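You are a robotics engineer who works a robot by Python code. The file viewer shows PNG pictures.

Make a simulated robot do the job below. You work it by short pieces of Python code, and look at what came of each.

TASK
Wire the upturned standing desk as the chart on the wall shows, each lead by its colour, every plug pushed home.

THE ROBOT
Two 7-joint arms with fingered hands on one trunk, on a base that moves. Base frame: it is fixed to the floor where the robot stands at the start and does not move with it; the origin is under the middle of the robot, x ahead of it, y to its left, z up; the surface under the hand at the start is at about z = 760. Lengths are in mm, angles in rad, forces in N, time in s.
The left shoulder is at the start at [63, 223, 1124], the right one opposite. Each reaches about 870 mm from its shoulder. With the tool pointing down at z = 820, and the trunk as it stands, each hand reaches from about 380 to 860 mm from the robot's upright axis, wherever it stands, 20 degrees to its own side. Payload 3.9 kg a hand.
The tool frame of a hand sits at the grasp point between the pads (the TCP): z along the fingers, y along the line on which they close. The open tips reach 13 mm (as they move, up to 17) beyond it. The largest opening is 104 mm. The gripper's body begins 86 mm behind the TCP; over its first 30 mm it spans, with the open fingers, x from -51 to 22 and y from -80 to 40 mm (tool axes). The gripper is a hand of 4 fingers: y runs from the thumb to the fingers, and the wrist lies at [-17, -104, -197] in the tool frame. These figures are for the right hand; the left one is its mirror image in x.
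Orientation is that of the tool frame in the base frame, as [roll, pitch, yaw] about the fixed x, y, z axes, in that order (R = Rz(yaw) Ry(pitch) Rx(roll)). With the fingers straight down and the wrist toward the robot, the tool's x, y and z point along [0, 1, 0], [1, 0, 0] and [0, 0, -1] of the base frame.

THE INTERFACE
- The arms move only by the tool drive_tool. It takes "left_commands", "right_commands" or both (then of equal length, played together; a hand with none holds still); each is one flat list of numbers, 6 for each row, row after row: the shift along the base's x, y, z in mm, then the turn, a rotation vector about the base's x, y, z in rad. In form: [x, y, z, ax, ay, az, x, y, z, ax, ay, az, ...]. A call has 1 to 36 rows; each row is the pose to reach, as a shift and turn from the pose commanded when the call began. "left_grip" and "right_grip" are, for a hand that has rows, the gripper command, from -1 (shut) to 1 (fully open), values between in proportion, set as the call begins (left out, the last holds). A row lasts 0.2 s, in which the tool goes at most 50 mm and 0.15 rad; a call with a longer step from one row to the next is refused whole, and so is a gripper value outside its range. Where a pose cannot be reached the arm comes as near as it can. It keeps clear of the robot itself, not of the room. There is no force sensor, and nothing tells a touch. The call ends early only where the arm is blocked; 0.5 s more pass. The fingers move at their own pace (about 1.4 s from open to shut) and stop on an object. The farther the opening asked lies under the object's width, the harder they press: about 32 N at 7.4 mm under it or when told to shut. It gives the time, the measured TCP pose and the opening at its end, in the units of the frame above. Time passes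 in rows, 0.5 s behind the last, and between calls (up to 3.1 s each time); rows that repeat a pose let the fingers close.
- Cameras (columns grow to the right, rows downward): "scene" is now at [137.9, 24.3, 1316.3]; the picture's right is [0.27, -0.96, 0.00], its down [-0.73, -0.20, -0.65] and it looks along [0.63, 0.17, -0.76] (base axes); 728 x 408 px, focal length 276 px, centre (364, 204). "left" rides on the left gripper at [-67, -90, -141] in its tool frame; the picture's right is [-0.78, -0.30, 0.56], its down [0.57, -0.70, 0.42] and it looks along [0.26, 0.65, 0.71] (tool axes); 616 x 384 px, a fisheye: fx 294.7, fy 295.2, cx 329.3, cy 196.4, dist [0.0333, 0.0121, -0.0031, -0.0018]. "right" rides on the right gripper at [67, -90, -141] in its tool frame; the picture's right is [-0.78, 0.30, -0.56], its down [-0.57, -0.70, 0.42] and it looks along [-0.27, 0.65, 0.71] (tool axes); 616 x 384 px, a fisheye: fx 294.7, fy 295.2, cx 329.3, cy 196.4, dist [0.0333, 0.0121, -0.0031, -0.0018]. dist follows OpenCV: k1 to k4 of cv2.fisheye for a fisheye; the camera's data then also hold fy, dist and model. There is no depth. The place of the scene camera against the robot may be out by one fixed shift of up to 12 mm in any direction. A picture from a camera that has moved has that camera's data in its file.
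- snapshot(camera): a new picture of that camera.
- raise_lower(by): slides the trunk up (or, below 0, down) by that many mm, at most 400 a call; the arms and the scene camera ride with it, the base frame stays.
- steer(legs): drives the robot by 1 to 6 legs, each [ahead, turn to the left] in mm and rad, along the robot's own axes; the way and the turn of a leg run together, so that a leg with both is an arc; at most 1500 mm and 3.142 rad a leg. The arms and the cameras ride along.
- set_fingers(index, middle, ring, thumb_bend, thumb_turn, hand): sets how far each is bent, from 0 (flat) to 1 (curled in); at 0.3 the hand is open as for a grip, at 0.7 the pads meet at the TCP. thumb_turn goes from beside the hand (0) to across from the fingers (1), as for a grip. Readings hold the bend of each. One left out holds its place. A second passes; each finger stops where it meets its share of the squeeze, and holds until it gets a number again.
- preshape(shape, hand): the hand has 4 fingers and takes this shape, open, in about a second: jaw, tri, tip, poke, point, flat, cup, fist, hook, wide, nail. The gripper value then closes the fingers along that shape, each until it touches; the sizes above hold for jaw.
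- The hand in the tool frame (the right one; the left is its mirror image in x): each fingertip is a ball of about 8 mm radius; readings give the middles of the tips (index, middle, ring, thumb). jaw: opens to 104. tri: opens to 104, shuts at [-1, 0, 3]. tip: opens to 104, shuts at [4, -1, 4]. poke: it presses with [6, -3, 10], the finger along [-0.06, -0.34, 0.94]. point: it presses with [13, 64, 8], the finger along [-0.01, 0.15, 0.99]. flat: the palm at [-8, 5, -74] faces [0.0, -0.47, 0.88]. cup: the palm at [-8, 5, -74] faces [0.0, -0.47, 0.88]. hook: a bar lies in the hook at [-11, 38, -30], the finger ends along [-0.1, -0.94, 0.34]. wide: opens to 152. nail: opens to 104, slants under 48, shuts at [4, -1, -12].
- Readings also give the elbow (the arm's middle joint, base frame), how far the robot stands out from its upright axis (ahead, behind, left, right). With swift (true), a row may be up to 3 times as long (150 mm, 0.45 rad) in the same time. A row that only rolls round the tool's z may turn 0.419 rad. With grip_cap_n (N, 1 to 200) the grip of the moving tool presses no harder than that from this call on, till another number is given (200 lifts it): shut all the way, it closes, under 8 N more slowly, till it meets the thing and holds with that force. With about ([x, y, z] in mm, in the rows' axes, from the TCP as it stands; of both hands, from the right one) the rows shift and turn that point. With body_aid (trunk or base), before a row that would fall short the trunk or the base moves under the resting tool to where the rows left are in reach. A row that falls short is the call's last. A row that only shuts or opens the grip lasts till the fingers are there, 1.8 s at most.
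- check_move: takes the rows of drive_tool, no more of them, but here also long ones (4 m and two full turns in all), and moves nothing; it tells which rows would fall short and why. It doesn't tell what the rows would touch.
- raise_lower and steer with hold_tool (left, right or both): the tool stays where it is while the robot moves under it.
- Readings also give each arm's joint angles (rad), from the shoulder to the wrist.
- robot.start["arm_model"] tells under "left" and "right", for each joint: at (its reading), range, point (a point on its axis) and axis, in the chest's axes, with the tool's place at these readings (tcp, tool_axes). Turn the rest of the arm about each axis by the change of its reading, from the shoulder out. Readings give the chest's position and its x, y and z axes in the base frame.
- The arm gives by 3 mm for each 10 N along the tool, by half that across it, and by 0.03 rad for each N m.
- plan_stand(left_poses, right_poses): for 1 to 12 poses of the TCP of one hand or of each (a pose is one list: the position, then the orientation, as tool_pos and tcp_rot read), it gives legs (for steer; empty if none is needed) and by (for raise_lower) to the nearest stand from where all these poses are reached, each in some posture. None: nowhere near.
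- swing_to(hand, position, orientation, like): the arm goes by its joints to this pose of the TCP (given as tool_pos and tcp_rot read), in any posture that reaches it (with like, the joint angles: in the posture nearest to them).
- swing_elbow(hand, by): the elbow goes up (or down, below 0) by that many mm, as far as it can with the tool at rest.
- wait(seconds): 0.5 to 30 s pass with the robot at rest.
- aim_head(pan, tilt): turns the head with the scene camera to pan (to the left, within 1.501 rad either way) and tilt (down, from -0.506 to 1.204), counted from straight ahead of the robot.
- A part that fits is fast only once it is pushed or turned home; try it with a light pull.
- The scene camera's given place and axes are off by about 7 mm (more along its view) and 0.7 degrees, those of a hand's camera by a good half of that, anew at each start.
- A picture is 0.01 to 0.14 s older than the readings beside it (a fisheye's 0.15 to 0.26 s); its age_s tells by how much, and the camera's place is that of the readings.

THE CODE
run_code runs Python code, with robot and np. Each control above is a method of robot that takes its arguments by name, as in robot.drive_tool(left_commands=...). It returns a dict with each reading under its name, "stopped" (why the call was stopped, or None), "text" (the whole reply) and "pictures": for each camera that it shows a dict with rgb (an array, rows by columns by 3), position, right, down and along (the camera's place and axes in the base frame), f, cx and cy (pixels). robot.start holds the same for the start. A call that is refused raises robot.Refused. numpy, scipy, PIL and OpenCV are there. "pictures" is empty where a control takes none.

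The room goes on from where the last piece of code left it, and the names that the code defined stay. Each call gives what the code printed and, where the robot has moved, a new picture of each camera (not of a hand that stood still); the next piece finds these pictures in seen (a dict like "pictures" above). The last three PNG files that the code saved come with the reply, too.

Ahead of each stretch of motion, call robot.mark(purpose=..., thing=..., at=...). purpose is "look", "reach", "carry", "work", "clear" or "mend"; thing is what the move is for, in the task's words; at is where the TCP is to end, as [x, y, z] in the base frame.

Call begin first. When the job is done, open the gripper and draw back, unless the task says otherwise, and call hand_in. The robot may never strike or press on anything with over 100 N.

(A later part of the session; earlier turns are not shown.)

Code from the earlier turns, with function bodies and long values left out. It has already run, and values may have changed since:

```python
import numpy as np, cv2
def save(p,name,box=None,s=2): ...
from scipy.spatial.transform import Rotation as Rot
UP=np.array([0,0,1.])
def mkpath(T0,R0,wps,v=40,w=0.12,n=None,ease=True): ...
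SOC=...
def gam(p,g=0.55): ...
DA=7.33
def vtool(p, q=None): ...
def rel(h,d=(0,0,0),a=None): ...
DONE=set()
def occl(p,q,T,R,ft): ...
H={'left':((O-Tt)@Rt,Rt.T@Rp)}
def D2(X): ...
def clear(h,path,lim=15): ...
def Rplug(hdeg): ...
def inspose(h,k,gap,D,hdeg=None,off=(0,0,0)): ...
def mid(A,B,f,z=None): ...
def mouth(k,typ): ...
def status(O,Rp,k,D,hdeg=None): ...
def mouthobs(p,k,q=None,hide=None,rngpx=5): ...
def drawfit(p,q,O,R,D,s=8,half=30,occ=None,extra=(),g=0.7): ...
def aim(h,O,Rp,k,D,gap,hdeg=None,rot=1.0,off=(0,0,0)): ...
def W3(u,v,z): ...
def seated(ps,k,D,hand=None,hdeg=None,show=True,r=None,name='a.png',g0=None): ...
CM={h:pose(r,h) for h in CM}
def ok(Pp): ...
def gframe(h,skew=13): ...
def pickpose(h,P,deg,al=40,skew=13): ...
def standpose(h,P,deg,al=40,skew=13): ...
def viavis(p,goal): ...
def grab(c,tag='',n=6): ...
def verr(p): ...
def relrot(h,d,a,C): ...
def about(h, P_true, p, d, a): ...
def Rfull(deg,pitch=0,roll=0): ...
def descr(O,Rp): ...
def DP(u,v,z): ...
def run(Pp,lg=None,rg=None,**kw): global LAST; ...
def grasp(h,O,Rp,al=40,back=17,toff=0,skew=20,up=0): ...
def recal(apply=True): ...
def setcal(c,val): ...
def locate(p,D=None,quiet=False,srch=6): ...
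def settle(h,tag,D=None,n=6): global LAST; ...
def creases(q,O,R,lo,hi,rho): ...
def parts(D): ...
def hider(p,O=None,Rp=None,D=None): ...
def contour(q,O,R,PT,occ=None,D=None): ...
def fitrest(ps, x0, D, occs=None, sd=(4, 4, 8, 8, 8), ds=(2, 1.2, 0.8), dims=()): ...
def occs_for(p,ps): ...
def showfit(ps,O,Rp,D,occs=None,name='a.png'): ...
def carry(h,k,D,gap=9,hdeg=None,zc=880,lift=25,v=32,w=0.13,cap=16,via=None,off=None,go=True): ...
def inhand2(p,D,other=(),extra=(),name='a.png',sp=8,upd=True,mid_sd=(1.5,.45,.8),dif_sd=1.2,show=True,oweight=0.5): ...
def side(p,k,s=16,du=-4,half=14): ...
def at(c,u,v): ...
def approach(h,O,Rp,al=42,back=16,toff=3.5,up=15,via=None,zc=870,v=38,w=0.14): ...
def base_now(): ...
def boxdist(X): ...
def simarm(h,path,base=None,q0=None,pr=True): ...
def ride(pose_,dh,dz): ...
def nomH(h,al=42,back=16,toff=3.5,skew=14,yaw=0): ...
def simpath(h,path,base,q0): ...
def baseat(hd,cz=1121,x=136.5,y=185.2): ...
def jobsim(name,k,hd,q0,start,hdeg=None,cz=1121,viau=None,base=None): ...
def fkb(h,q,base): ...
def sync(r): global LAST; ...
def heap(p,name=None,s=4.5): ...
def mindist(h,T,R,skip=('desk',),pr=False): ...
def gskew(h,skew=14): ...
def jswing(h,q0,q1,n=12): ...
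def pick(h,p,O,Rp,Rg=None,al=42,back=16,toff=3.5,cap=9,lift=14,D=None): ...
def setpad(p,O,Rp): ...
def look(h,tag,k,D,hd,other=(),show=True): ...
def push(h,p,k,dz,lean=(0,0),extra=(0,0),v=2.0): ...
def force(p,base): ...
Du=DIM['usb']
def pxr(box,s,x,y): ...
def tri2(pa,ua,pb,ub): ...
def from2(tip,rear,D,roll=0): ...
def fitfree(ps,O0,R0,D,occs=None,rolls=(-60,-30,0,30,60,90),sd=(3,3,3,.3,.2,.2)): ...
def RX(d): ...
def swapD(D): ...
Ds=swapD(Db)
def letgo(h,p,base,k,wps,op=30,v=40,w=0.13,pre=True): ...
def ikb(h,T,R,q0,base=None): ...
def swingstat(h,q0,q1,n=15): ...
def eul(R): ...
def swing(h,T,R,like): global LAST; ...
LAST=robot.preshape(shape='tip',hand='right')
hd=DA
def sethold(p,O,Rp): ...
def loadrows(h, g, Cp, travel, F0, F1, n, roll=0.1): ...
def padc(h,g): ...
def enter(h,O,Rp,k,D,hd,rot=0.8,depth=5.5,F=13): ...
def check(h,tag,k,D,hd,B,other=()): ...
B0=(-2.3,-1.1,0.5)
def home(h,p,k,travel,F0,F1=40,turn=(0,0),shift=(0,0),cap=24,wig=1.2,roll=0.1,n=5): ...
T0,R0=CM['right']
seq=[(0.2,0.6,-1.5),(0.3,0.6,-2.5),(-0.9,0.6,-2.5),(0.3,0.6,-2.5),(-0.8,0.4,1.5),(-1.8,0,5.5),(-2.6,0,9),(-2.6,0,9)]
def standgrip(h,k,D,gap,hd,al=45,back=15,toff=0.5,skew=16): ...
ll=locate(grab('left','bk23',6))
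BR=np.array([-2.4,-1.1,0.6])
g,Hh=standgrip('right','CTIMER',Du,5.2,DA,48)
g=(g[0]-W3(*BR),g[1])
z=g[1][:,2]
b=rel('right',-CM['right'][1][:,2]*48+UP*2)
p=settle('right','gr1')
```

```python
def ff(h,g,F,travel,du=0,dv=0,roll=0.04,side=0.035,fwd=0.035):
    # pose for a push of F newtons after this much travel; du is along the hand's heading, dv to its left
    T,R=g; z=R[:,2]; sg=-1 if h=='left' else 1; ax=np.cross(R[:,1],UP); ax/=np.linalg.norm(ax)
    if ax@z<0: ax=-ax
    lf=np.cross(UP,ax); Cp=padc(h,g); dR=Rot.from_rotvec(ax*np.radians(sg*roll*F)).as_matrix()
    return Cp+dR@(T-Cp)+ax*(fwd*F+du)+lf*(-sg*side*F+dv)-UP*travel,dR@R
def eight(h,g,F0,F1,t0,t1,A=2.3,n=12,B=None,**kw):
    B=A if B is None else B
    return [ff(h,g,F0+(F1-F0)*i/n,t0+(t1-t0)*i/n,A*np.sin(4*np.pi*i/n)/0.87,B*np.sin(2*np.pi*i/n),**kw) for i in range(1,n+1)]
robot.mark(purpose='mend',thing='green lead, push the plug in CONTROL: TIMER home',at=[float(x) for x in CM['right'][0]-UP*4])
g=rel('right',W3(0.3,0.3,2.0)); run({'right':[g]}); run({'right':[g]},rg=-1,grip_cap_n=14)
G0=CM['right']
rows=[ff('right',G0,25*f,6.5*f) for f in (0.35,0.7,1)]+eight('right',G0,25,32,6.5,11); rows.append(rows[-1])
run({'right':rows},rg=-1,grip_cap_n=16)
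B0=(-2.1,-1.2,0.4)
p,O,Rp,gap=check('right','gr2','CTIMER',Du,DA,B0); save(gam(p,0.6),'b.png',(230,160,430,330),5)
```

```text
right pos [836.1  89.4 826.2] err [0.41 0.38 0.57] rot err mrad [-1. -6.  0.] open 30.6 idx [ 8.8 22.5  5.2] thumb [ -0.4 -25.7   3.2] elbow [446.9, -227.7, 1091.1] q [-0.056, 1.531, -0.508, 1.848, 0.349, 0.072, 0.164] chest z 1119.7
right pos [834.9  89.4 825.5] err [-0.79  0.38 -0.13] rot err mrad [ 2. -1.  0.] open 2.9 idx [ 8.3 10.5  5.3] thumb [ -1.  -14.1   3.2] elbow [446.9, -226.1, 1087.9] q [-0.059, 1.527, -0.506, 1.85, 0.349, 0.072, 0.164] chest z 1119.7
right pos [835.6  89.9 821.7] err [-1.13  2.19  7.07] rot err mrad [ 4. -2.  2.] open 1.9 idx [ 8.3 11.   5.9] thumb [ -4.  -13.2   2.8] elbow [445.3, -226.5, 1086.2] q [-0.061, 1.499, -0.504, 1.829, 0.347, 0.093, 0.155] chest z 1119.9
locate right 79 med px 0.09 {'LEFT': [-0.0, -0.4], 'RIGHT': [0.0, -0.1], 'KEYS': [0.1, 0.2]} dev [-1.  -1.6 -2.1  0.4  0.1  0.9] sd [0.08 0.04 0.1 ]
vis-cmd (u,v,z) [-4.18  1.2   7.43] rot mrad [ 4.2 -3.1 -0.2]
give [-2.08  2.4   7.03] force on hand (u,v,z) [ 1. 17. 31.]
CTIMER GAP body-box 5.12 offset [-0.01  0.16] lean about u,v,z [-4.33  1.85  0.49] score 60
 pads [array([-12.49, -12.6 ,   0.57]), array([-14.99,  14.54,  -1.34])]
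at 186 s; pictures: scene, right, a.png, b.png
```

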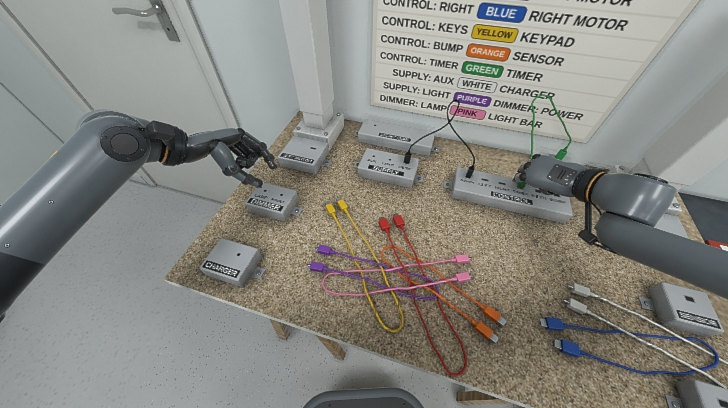

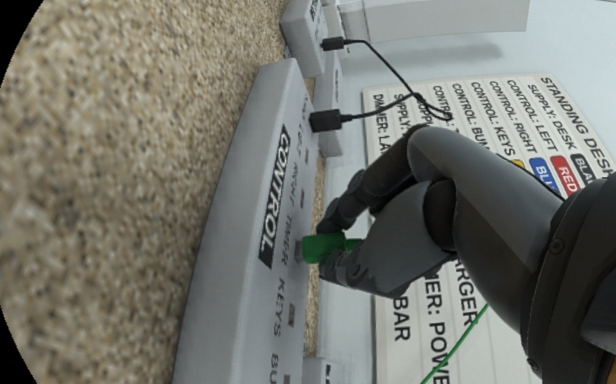

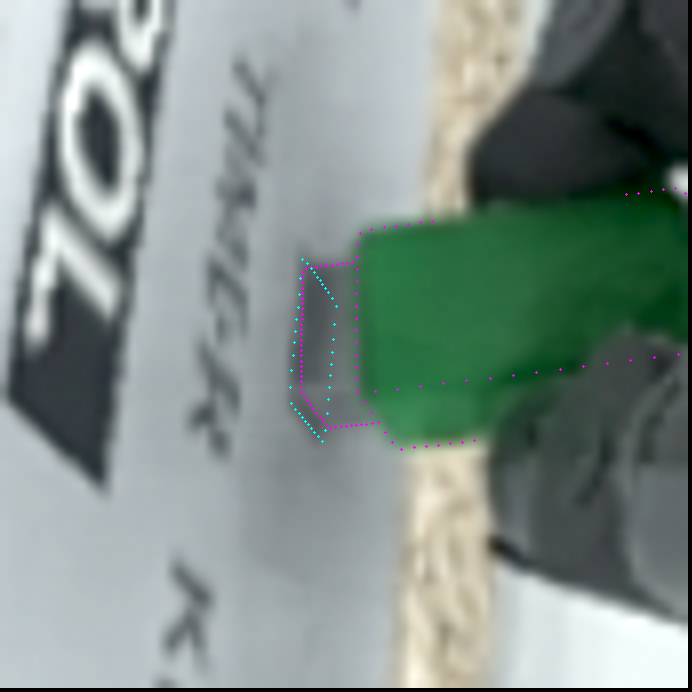

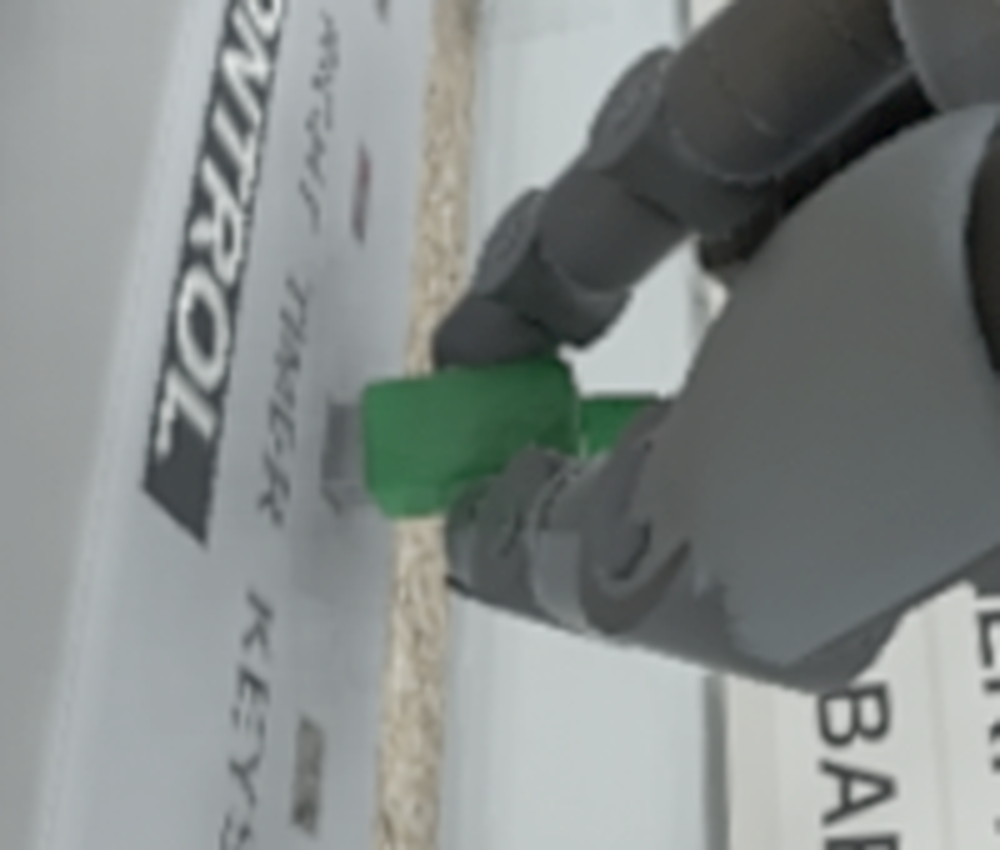

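```python
def tweak(h,turn=(0,0,0),shift=(0,0,0),n=2,**kw):
    T,R=CM[h]; Cp=padc(h,CM[h]); rows=[]
    for i in range(1,n+1):
        dR=Rot.from_rotvec(np.radians(W3(*turn))*i/n).as_matrix(); rows.append((Cp+dR@(T-Cp)+W3(*shift)*i/n,dR@R))
    run({h:rows+[rows[-1]]},**kw)
tweak('right',(8,0,0),(0,0,0),3)
p,O,Rp,gap=check('right','gr3','CTIMER',Du,DA,B0); save(gam(p,0.6),'b.png',(230,160,430,330),5); print(LAST['right_bend'])
```

```text
right pos [834.   87.9 820.2] err [-2.83  0.96  5.6 ] rot err mrad [ 4. -8.  7.] open 1.9 idx [ 8.3 11.   5.9] thumb [ -4.8 -12.    1.7] elbow [435.2, -226.9, 1065.0] q [-0.12, 1.429, -0.443, 1.778, 0.38, 0.218, 0.141] chest z 1119.9
locate right 53 med px 0.23 {'LEFT': [0.3, -0.2], 'RIGHT': [0.1, -0.5], 'KEYS': [-0.0, 0.3]} dev [  0.3  -0.3   0.8 -21.2   1.7   1.5] sd [0.09 0.07 0.13]
locate right 86 med px 0.09 {'LEFT': [-0.1, -0.4], 'RIGHT': [0.1, 0.1]} dev [ 0.2 -0.9 -1.9 -0.3 -0.4  0.5] sd [0.08 0.04 0.09]
vis-cmd (u,v,z) [-4.13  0.84  6.6 ] rot mrad [  0.5 -11.3   3.2]
give [-2.03  2.04  6.2 ] force on hand (u,v,z) [-1. 16. 28.]
CTIMER GAP body-box 5.00 offset [0.08 0.14] lean about u,v,z [-2.92  1.47  0.36] score 62
 pads [array([-13.28, -12.69,   0.56]), array([-14.49,  13.99,  -1.6 ])]
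[0.64, 1.0, 1.0, 0.67, 1.0]
at 188 s; pictures: scene, right, a.png, b.png
```

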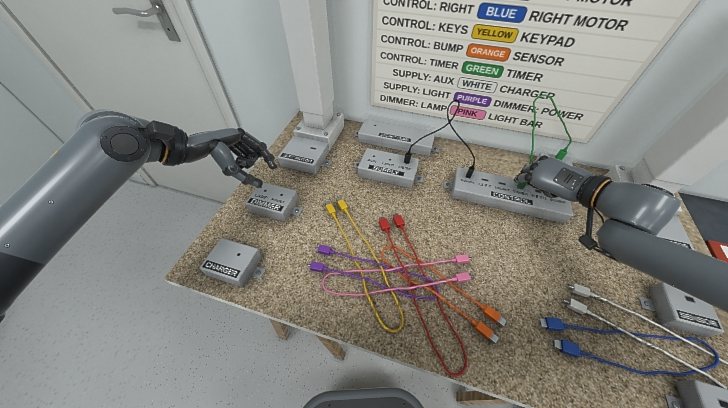

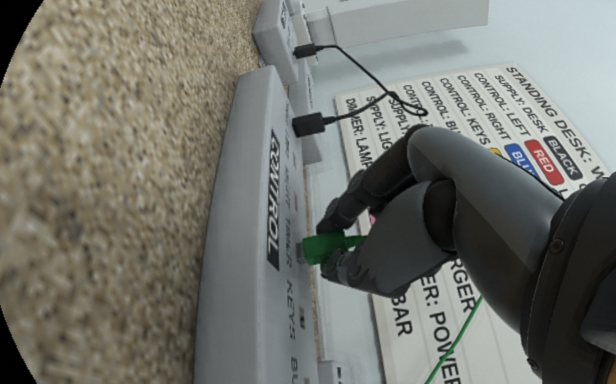

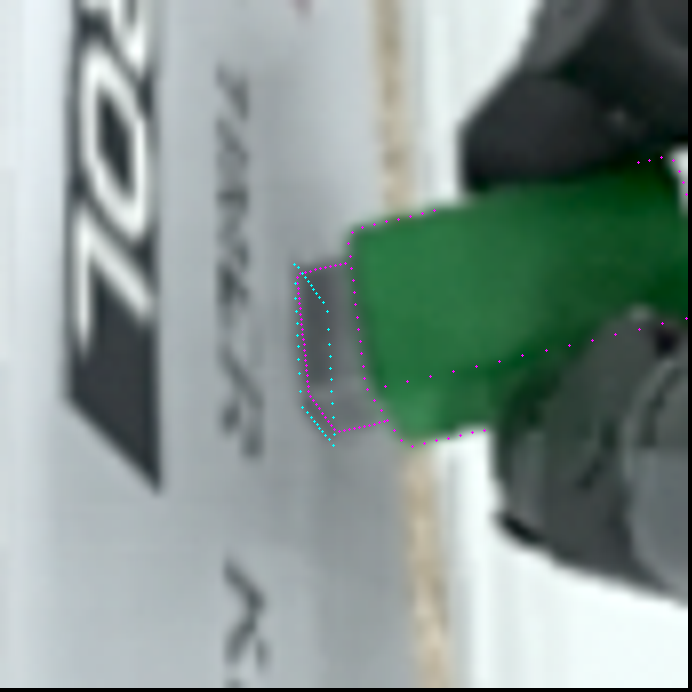

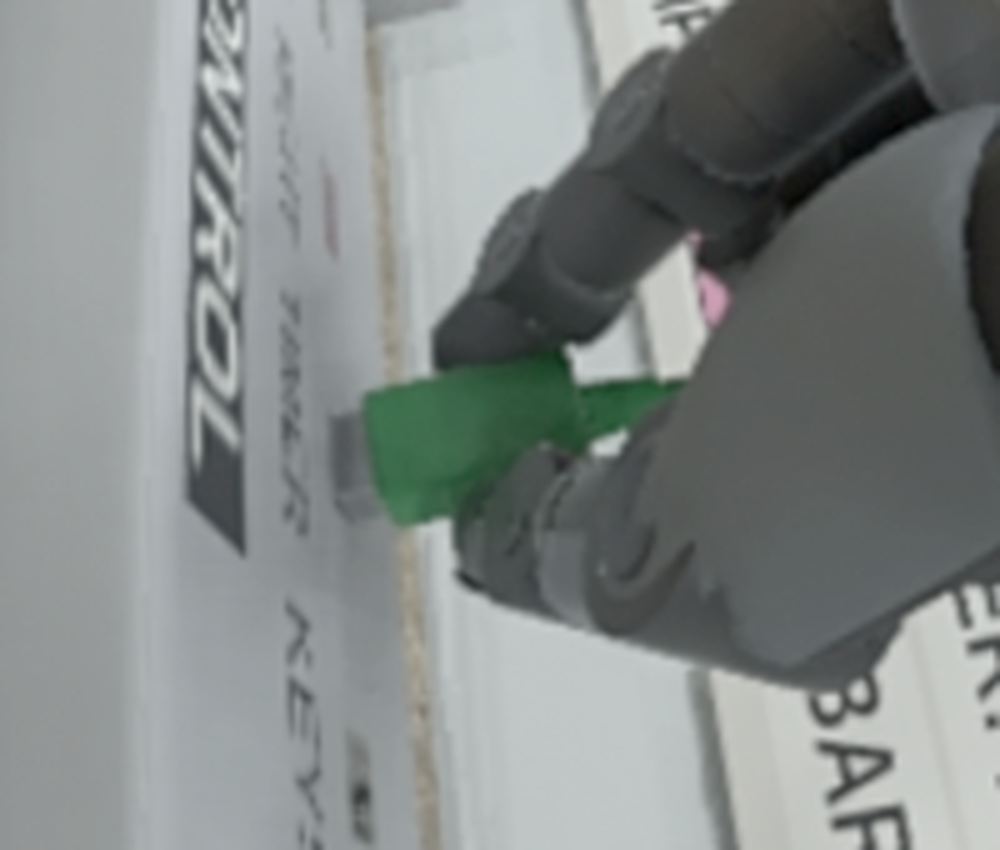

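```python
tweak('right',(0,0,0),(-0.5,-2.6,-1.2),3)
p,O,Rp,gap=check('right','gr4','CTIMER',Du,DA,B0); save(gam(p,0.6),'b.png',(230,160,430,330),5); print(LAST['right_bend'])
```

```text
right pos [836.3  87.2 821.3] err [-0.36  2.9   7.9 ] rot err mrad [  4. -14.   3.] open 1.9 idx [ 8.1 12.   6.1] thumb [ -4.  -10.5   2.3] elbow [436.3, -226.7, 1063.0] q [-0.12, 1.428, -0.443, 1.773, 0.38, 0.225, 0.14] chest z 1120.0
locate right 87 med px 0.09 {'LEFT': [-0.0, -0.0], 'RIGHT': [0.1, -0.2]} dev [-0.9  0.2 -0.9 -0.1  0.2  0.8] sd [0.08 0.04 0.09]
vis-cmd (u,v,z) [-3.59  3.01  7.6 ] rot mrad [  1.9 -12.5   4.7]
give [-1.49  4.21  7.2 ] force on hand (u,v,z) [ 3. 31. 35.]
CTIMER GAP body-box 4.95 offset [0.06 0.15] lean about u,v,z [-2.87  1.82  0.47] score 61
 pads [array([-13.5 , -13.14,   0.14]), array([-14.05,  12.62,  -1.67])]
[0.64, 1.0, 1.0, 0.67, 1.0]
at 189 s; pictures: scene, a.png, b.png
```

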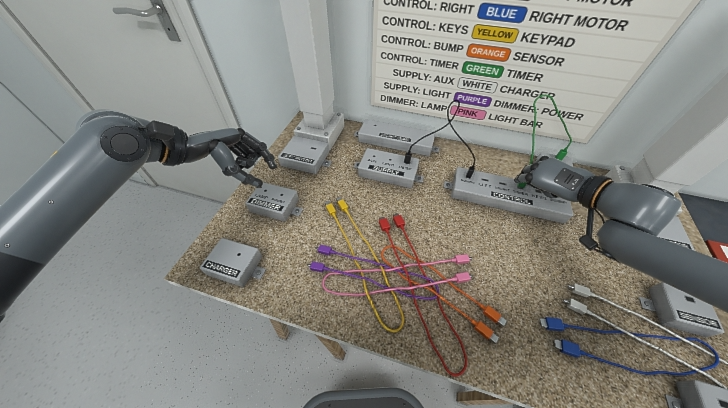

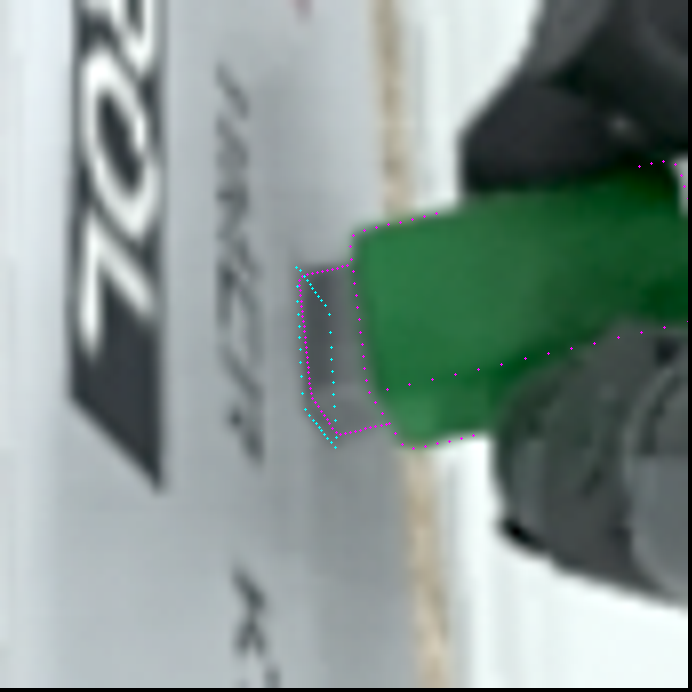

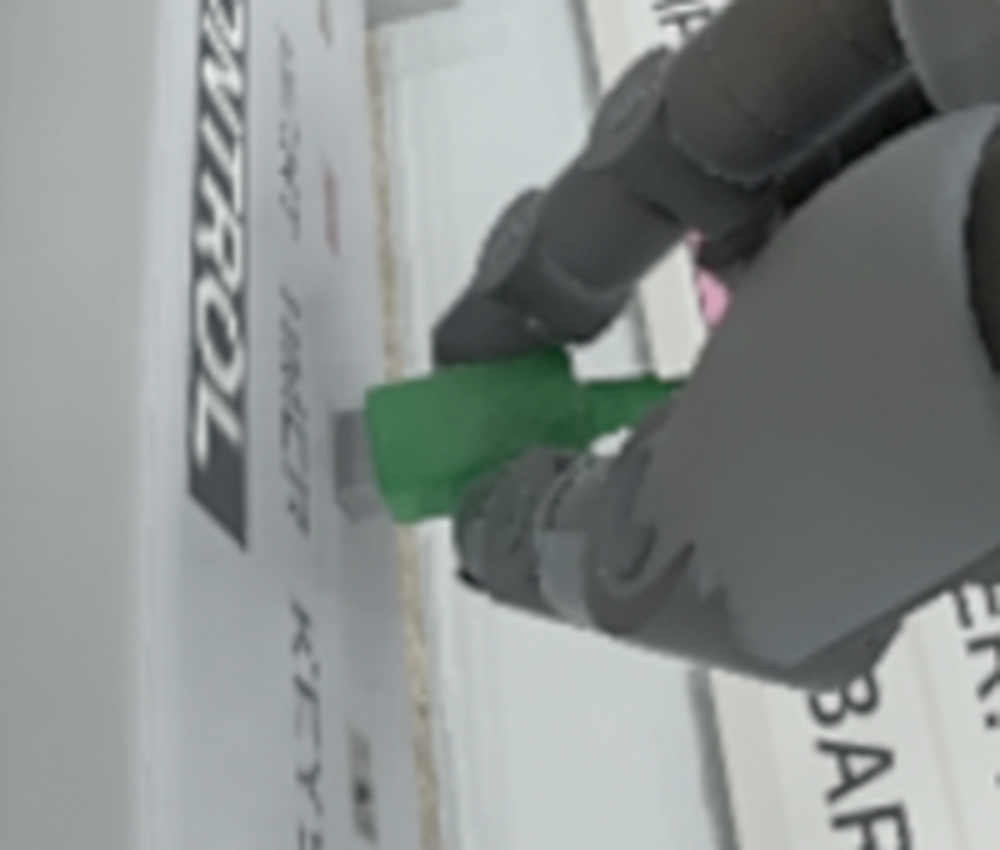

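```python
tweak('right',(0,0,0),(0,5.0,0),4)
p,O,Rp,gap=check('right','gr5','CTIMER',Du,DA,B0); save(gam(p,0.6),'b.png',(230,160,430,330),5); print(LAST['right_bend'])
```

```text
right pos [835.1  89.2 820.2] err [-0.92 -0.06  6.8 ] rot err mrad [  0. -12.   3.] open 1.9 idx [ 7.8 10.9  5.1] thumb [ -5.3 -11.2   1.9] elbow [434.3, -227.3, 1063.3] q [-0.117, 1.424, -0.443, 1.778, 0.379, 0.211, 0.14] chest z 1120.7
locate right 86 med px 0.1 {'LEFT': [-0.0, 0.1], 'RIGHT': [0.0, -0.1]} dev [-0.4 -2.1 -1.   1.  -1.5  0.6] sd [0.08 0.04 0.09]
vis-cmd (u,v,z) [-3.67 -1.2   7.43] rot mrad [ -0.5 -12.3   1.2]
give [-1.57  0.    7.03] force on hand (u,v,z) [ 3.  3. 32.]
CTIMER GAP body-box 5.14 offset [0.04 0.15] lean about u,v,z [-3.18  0.65  1.14] score 62
 pads [array([-13.65, -12.55,   0.3 ]), array([-14.4 ,  13.2 ,  -2.34])]
[0.64, 1.0, 1.0, 0.67, 1.0]
at 190 s; pictures: scene, a.png, b.png
```

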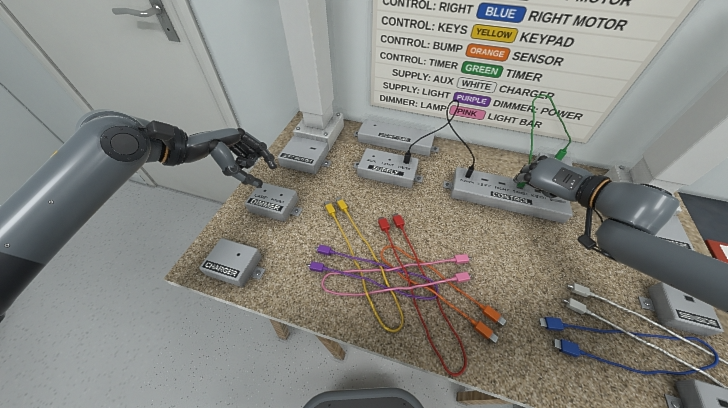

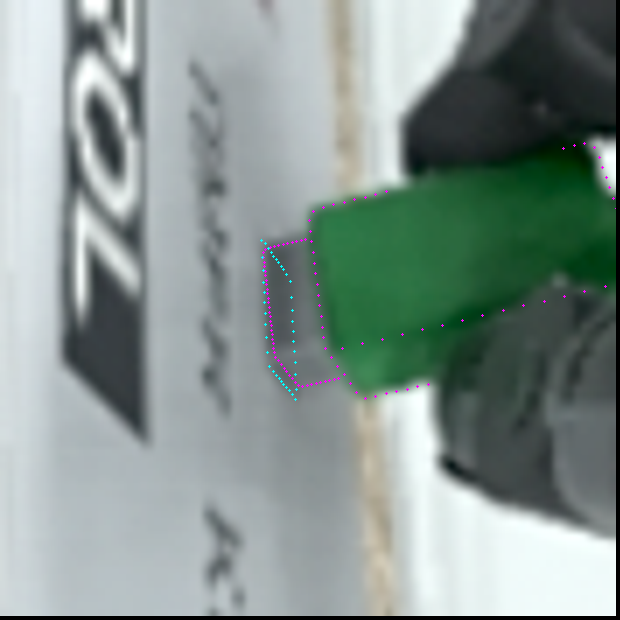

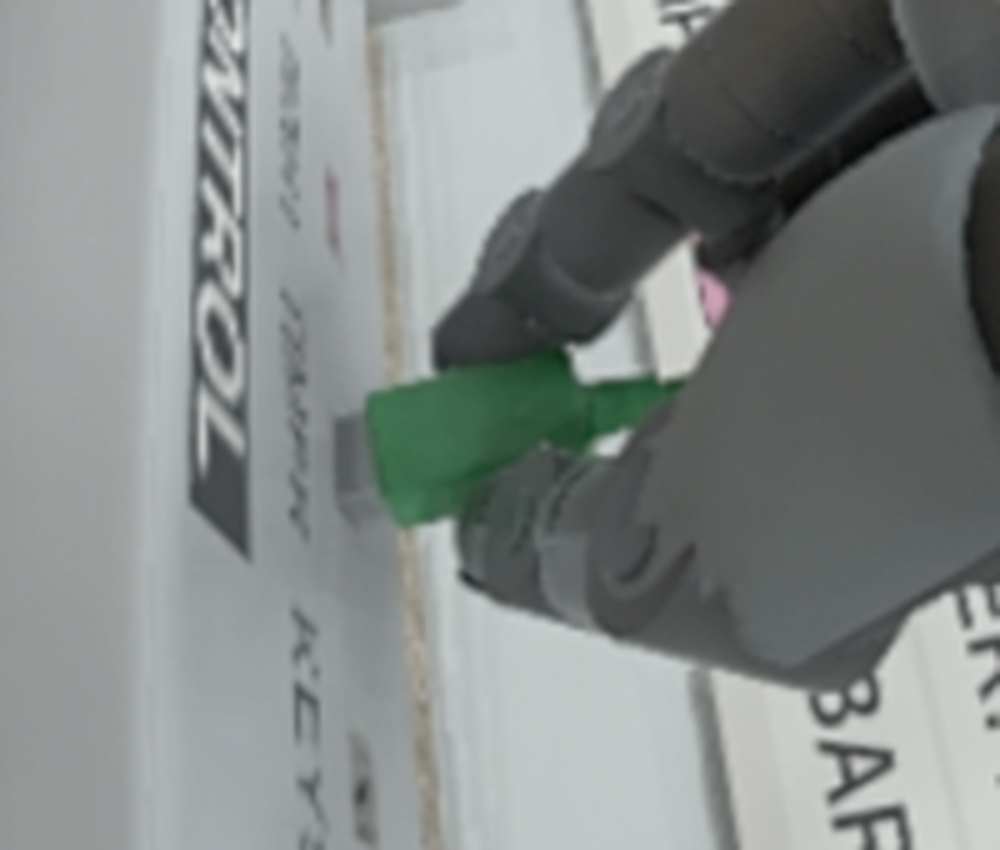

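```python
tweak('right',(-3,0,0),(-1.6,-1.2,8.3),3)
p,O,Rp,gap=check('right','gr6','CTIMER',Du,DA,B0); save(gam(p,0.6),'b.png',(230,160,430,330),5)
```

```text
right pos [834.7  89.8 822.2] err [0.15 1.65 0.48] rot err mrad [ 0.  1. -1.] open 1.8 idx [ 7.8 10.9  5.1] thumb [ -3.9 -11.9   2.2] elbow [439.5, -229.7, 1074.5] q [-0.119, 1.463, -0.445, 1.81, 0.37, 0.162, 0.154] chest z 1119.0
locate right 86 med px 0.1 {'LEFT': [-0.0, -0.1], 'RIGHT': [0.1, 0.2], 'KEYS': [0.2, 0.4]} dev [-0.4 -1.  -4.2  9.2 -1.7  0.9] sd [0.08 0.04 0.1 ]
locate right 84 med px 0.1 {'LEFT': [-0.1, -0.4], 'RIGHT': [0.1, 0.1], 'KEYS': [0.0, 0.3]} dev [-0.4 -0.5 -2.8 -0.1 -0.8  0.4] sd [0.08 0.04 0.1 ]
vis-cmd (u,v,z) [-2.48 -0.5   0.64] rot mrad [ 1.7 -0.4 -1.5]
give [-0.38  0.7   0.24] force on hand (u,v,z) [-2.  5.  1.]
CTIMER GAP body-box 5.09 offset [0.03 0.13] lean about u,v,z [-3.88  0.97  0.31] score 63
 pads [array([-14.66, -11.82,   1.03]), array([-15.06,  13.89,  -1.01])]
at 191 s; pictures: scene, right, a.png, b.png
```

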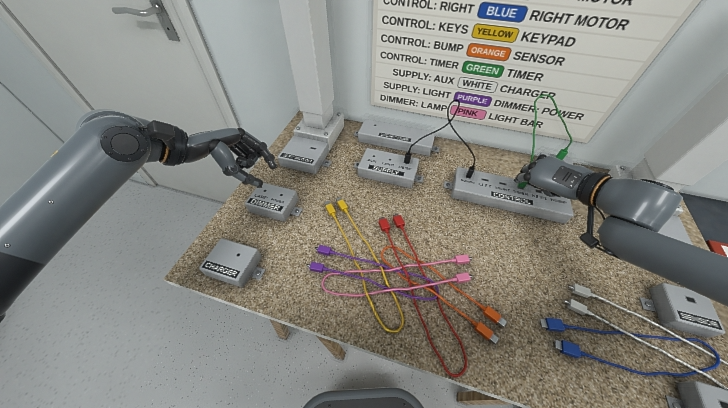

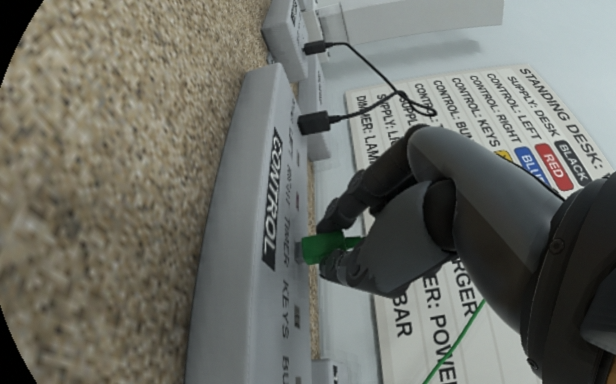

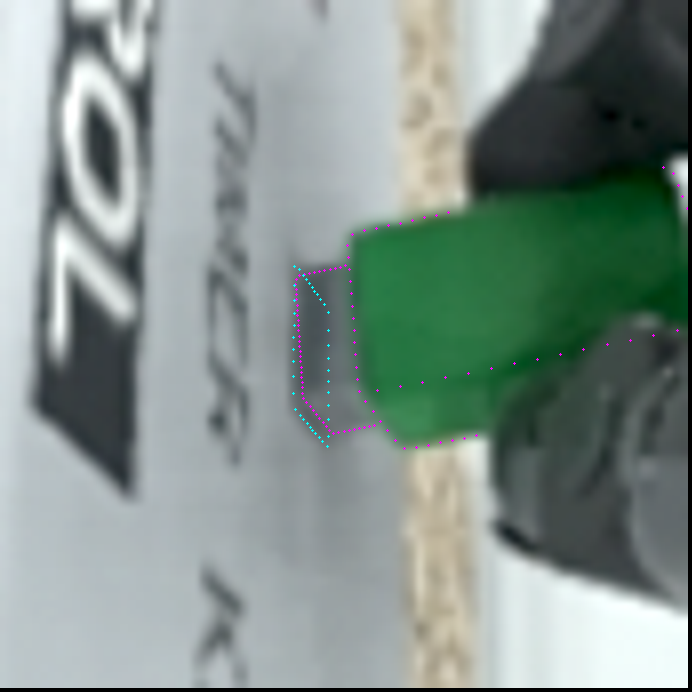

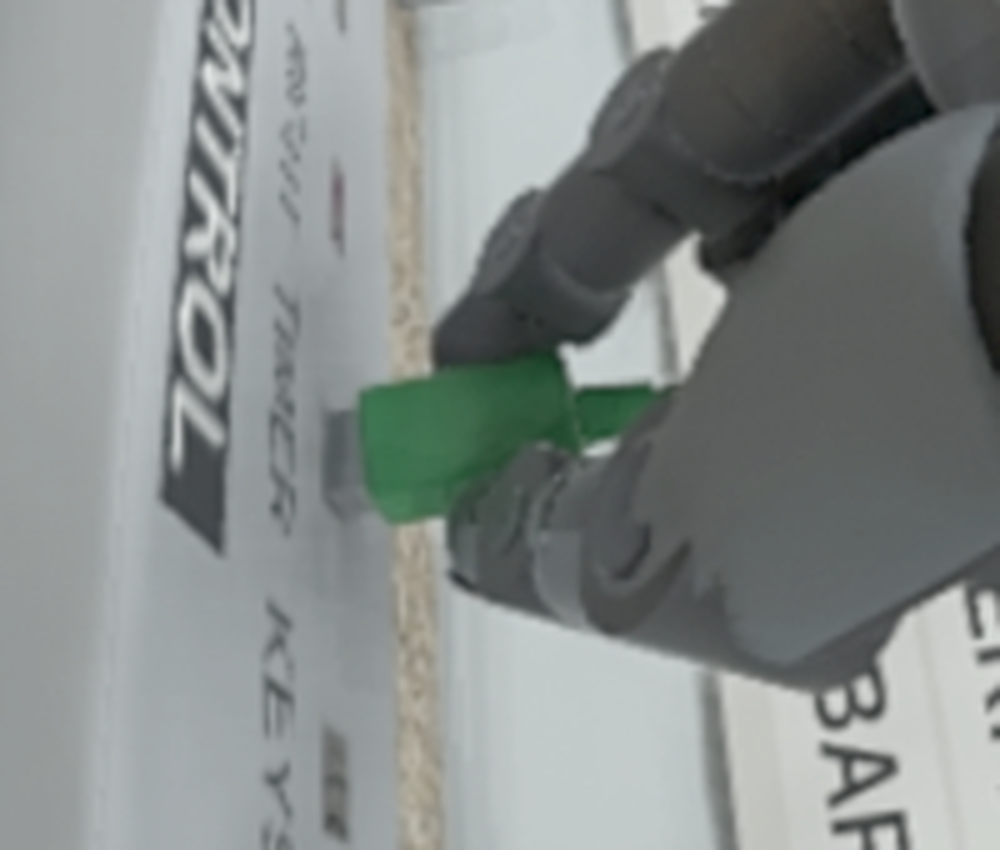

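```python
tweak('right',(0,0,0),(-0.3,-2.0,1.2),2)
p,O,Rp,gap=check('right','gr7','CTIMER',Du,DA,B0); save(gam(p,0.6),'b.png',(230,160,430,330),5)
```

```text
right pos [834.5  88.  822. ] err [-0.01  1.87 -0.92] rot err mrad [2. 2. 1.] open 1.8 idx [ 7.8 10.9  5.1] thumb [ -3.9 -11.9   2.2] elbow [439.8, -226.6, 1069.1] q [-0.117, 1.466, -0.447, 1.808, 0.372, 0.168, 0.155] chest z 1119.1
locate right 85 med px 0.1 {'LEFT': [-0.0, -0.2], 'RIGHT': [-0.0, 0.1], 'KEYS': [0.1, 0.3]} dev [-0.1 -3.1 -1.1 -0.5 -2.4 -0. ] sd [0.08 0.04 0.1 ]
vis-cmd (u,v,z) [-2.11  0.53 -0.29] rot mrad [ 2.8  0.5 -1.2]
give [-0.01  1.73 -0.69] force on hand (u,v,z) [-2. 11. -3.]
CTIMER GAP body-box 5.21 offset [0.01 0.1 ] lean about u,v,z [-0.37  0.5  -0.03] score 64
 pads [array([-14.07, -12.07,   0.87]), array([-16.  ,  13.56,  -1.33])]
at 192 s; pictures: scene, a.png, b.png
```

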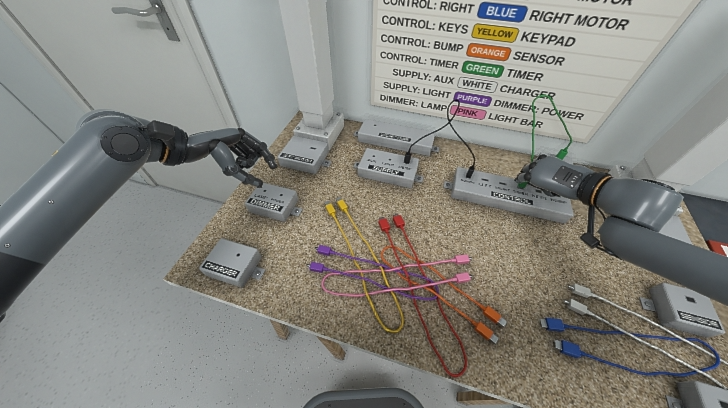

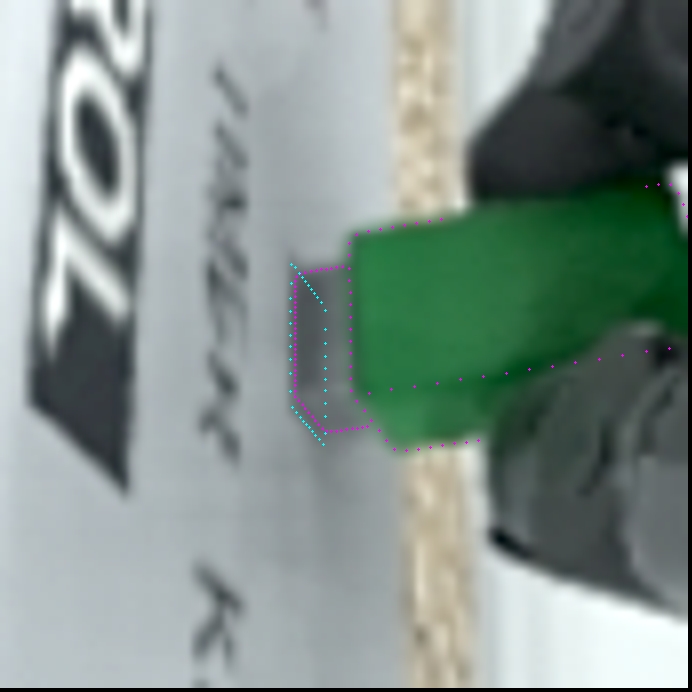

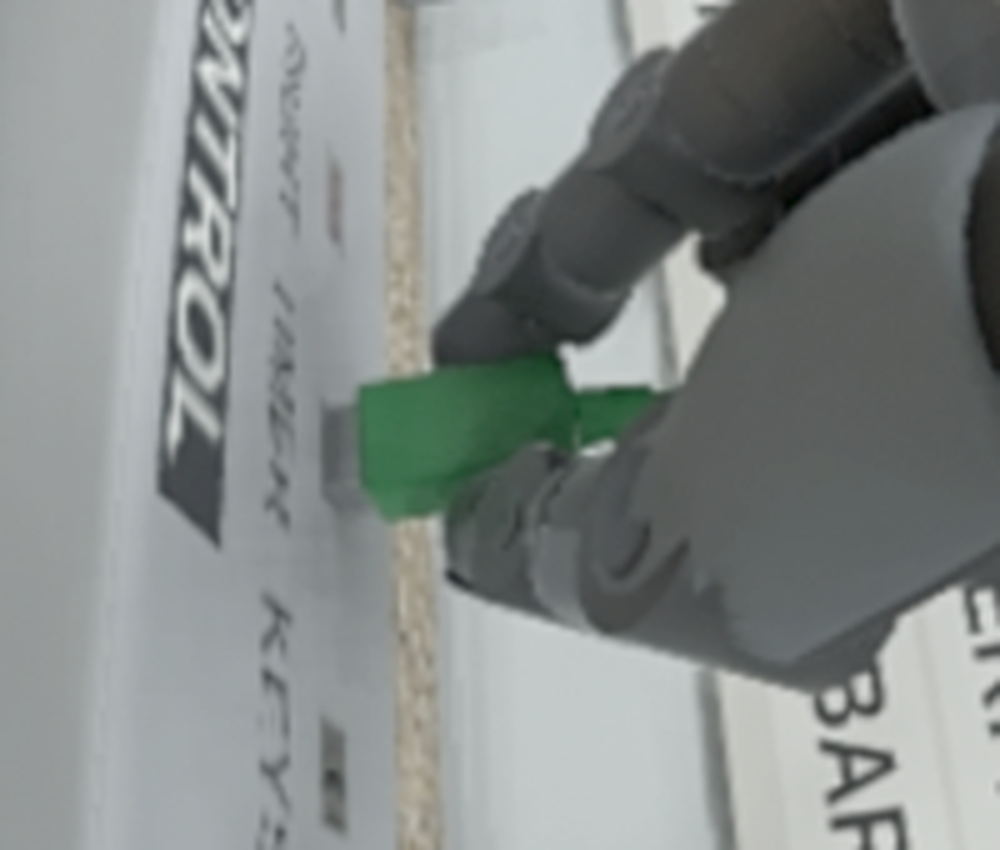

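```python
T,R=CM['right']; Cp=padc('right',CM['right']); dR=Rot.from_rotvec(np.radians(W3(3.5,0,0))).as_matrix(); G0=(Cp+dR@(T-Cp)+W3(-0.1,1.4,-0.8),dR@R)
rows=[G0,G0]+[ff('right',G0,F,t,roll=0.12,side=0.0,fwd=0.05) for F,t in ((6,1.5),(12,3),(14,4.5),(15,6),(15,6))]
run({'right':rows})
p,O,Rp,gap=check('right','gr8','CTIMER',Du,DA,B0); save(gam(p,0.6),'b.png',(230,160,430,330),5)
```

```text
right pos [834.3  88.4 821. ] err [-0.71  1.45  4.93] rot err mrad [-2. -2. -4.] open 1.7 idx [ 7.8 10.9  5.1] thumb [ -4.9 -11.8   2.4] elbow [433.9, -226.7, 1056.4] q [-0.14, 1.408, -0.421, 1.772, 0.389, 0.237, 0.143] chest z 1119.6
locate right 91 med px 0.1 {'LEFT': [-0.1, -0.6], 'RIGHT': [-0.1, -0.6], 'KEYS': [-0.0, 0.4]} dev [ 0.2 -2.2 -2.4 -0.5 -1.3 -0.1] sd [0.07 0.04 0.09]
vis-cmd (u,v,z) [-3.07 -0.49  5.25] rot mrad [-2.8 -0.8 -4.5]
give [-0.97  0.71  4.85] force on hand (u,v,z) [ 3.  7. 23.]
CTIMER GAP body-box 5.07 offset [0.08 0.01] lean about u,v,z [-1.28  0.93  0.56] score 63
 pads [array([-14.25, -11.98,   1.23]), array([-14.07,  14.03,  -1.5 ])]
at 194 s; pictures: scene, right, a.png, b.png
```

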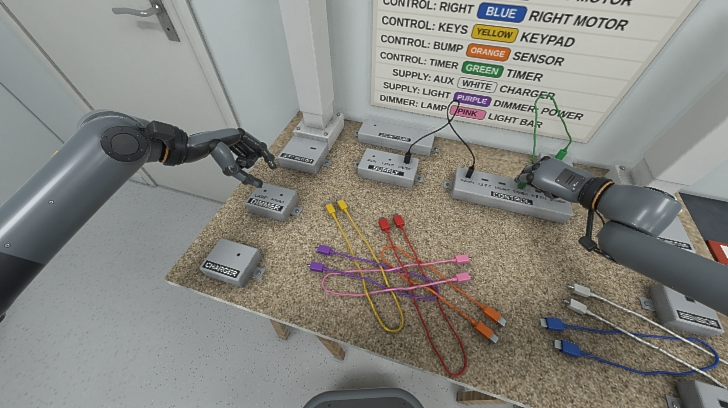

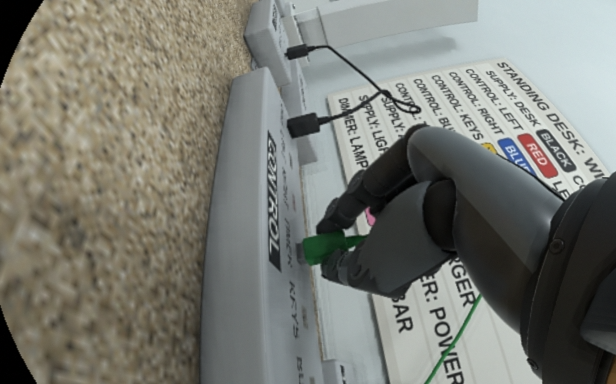

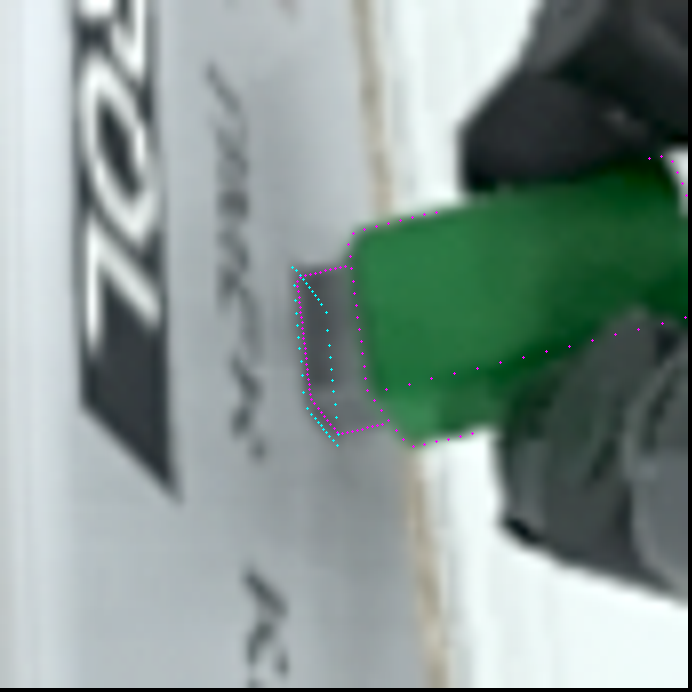

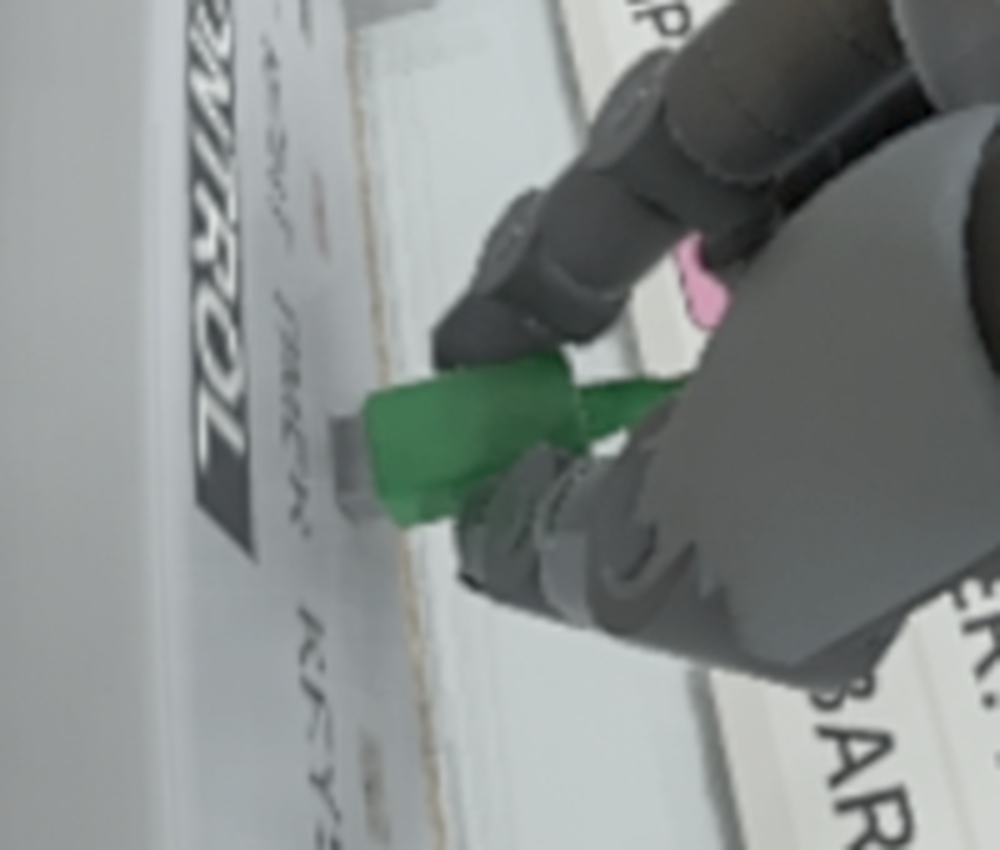

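```python
print(mindist('right',*vtool(p)))
tweak('right',(1.5,0,-7),(0,0,-1.5),4)
p,O,Rp,gap=check('right','gr9','CTIMER',Du,DA,B0); save(gam(p,0.6),'b.png',(230,160,430,330),5)
```

```text
(10.7, 'thIP', 'CONTROL')
right pos [833.   88.1 820.1] err [-1.92  1.39  5.56] rot err mrad [ 4. -4.  1.] open 1.4 idx [ 7.8 10.9  5.1] thumb [-5.6 -9.4  2.6] elbow [409.3, -227.9, 1023.1] q [-0.229, 1.257, -0.271, 1.831, 0.367, 0.08, 0.099] chest z 1119.5
locate right 77 med px 0.1 {'KEYS': [0.1, 0.8]} dev [ 1.8 -1.3 -2.3 -1.7 -4.7  6. ] sd [0.09 0.04 0.1 ]
locate right 76 med px 0.11 {'RIGHT': [-0.2, -1.1], 'KEYS': [0.2, 0.8]} dev [ 1.4 -0.6 -2.  -0.3 -1.9  0.5] sd [0.08 0.04 0.1 ]
vis-cmd (u,v,z) [-3.22  0.93  5.35] rot mrad [ 3.6 -6.1  1.7]
give [-1.12  2.13  4.95] force on hand (u,v,z) [ 2. 16. 23.]
CTIMER GAP body-box 4.94 offset [0.07 0.09] lean about u,v,z [-3.74  0.16  0.43] score 64
 pads [array([-14.01, -12.34,  -0.36]), array([-13.48,  13.52,  -0.9 ])]
at 195 s; pictures: scene, right, a.png, b.png
```

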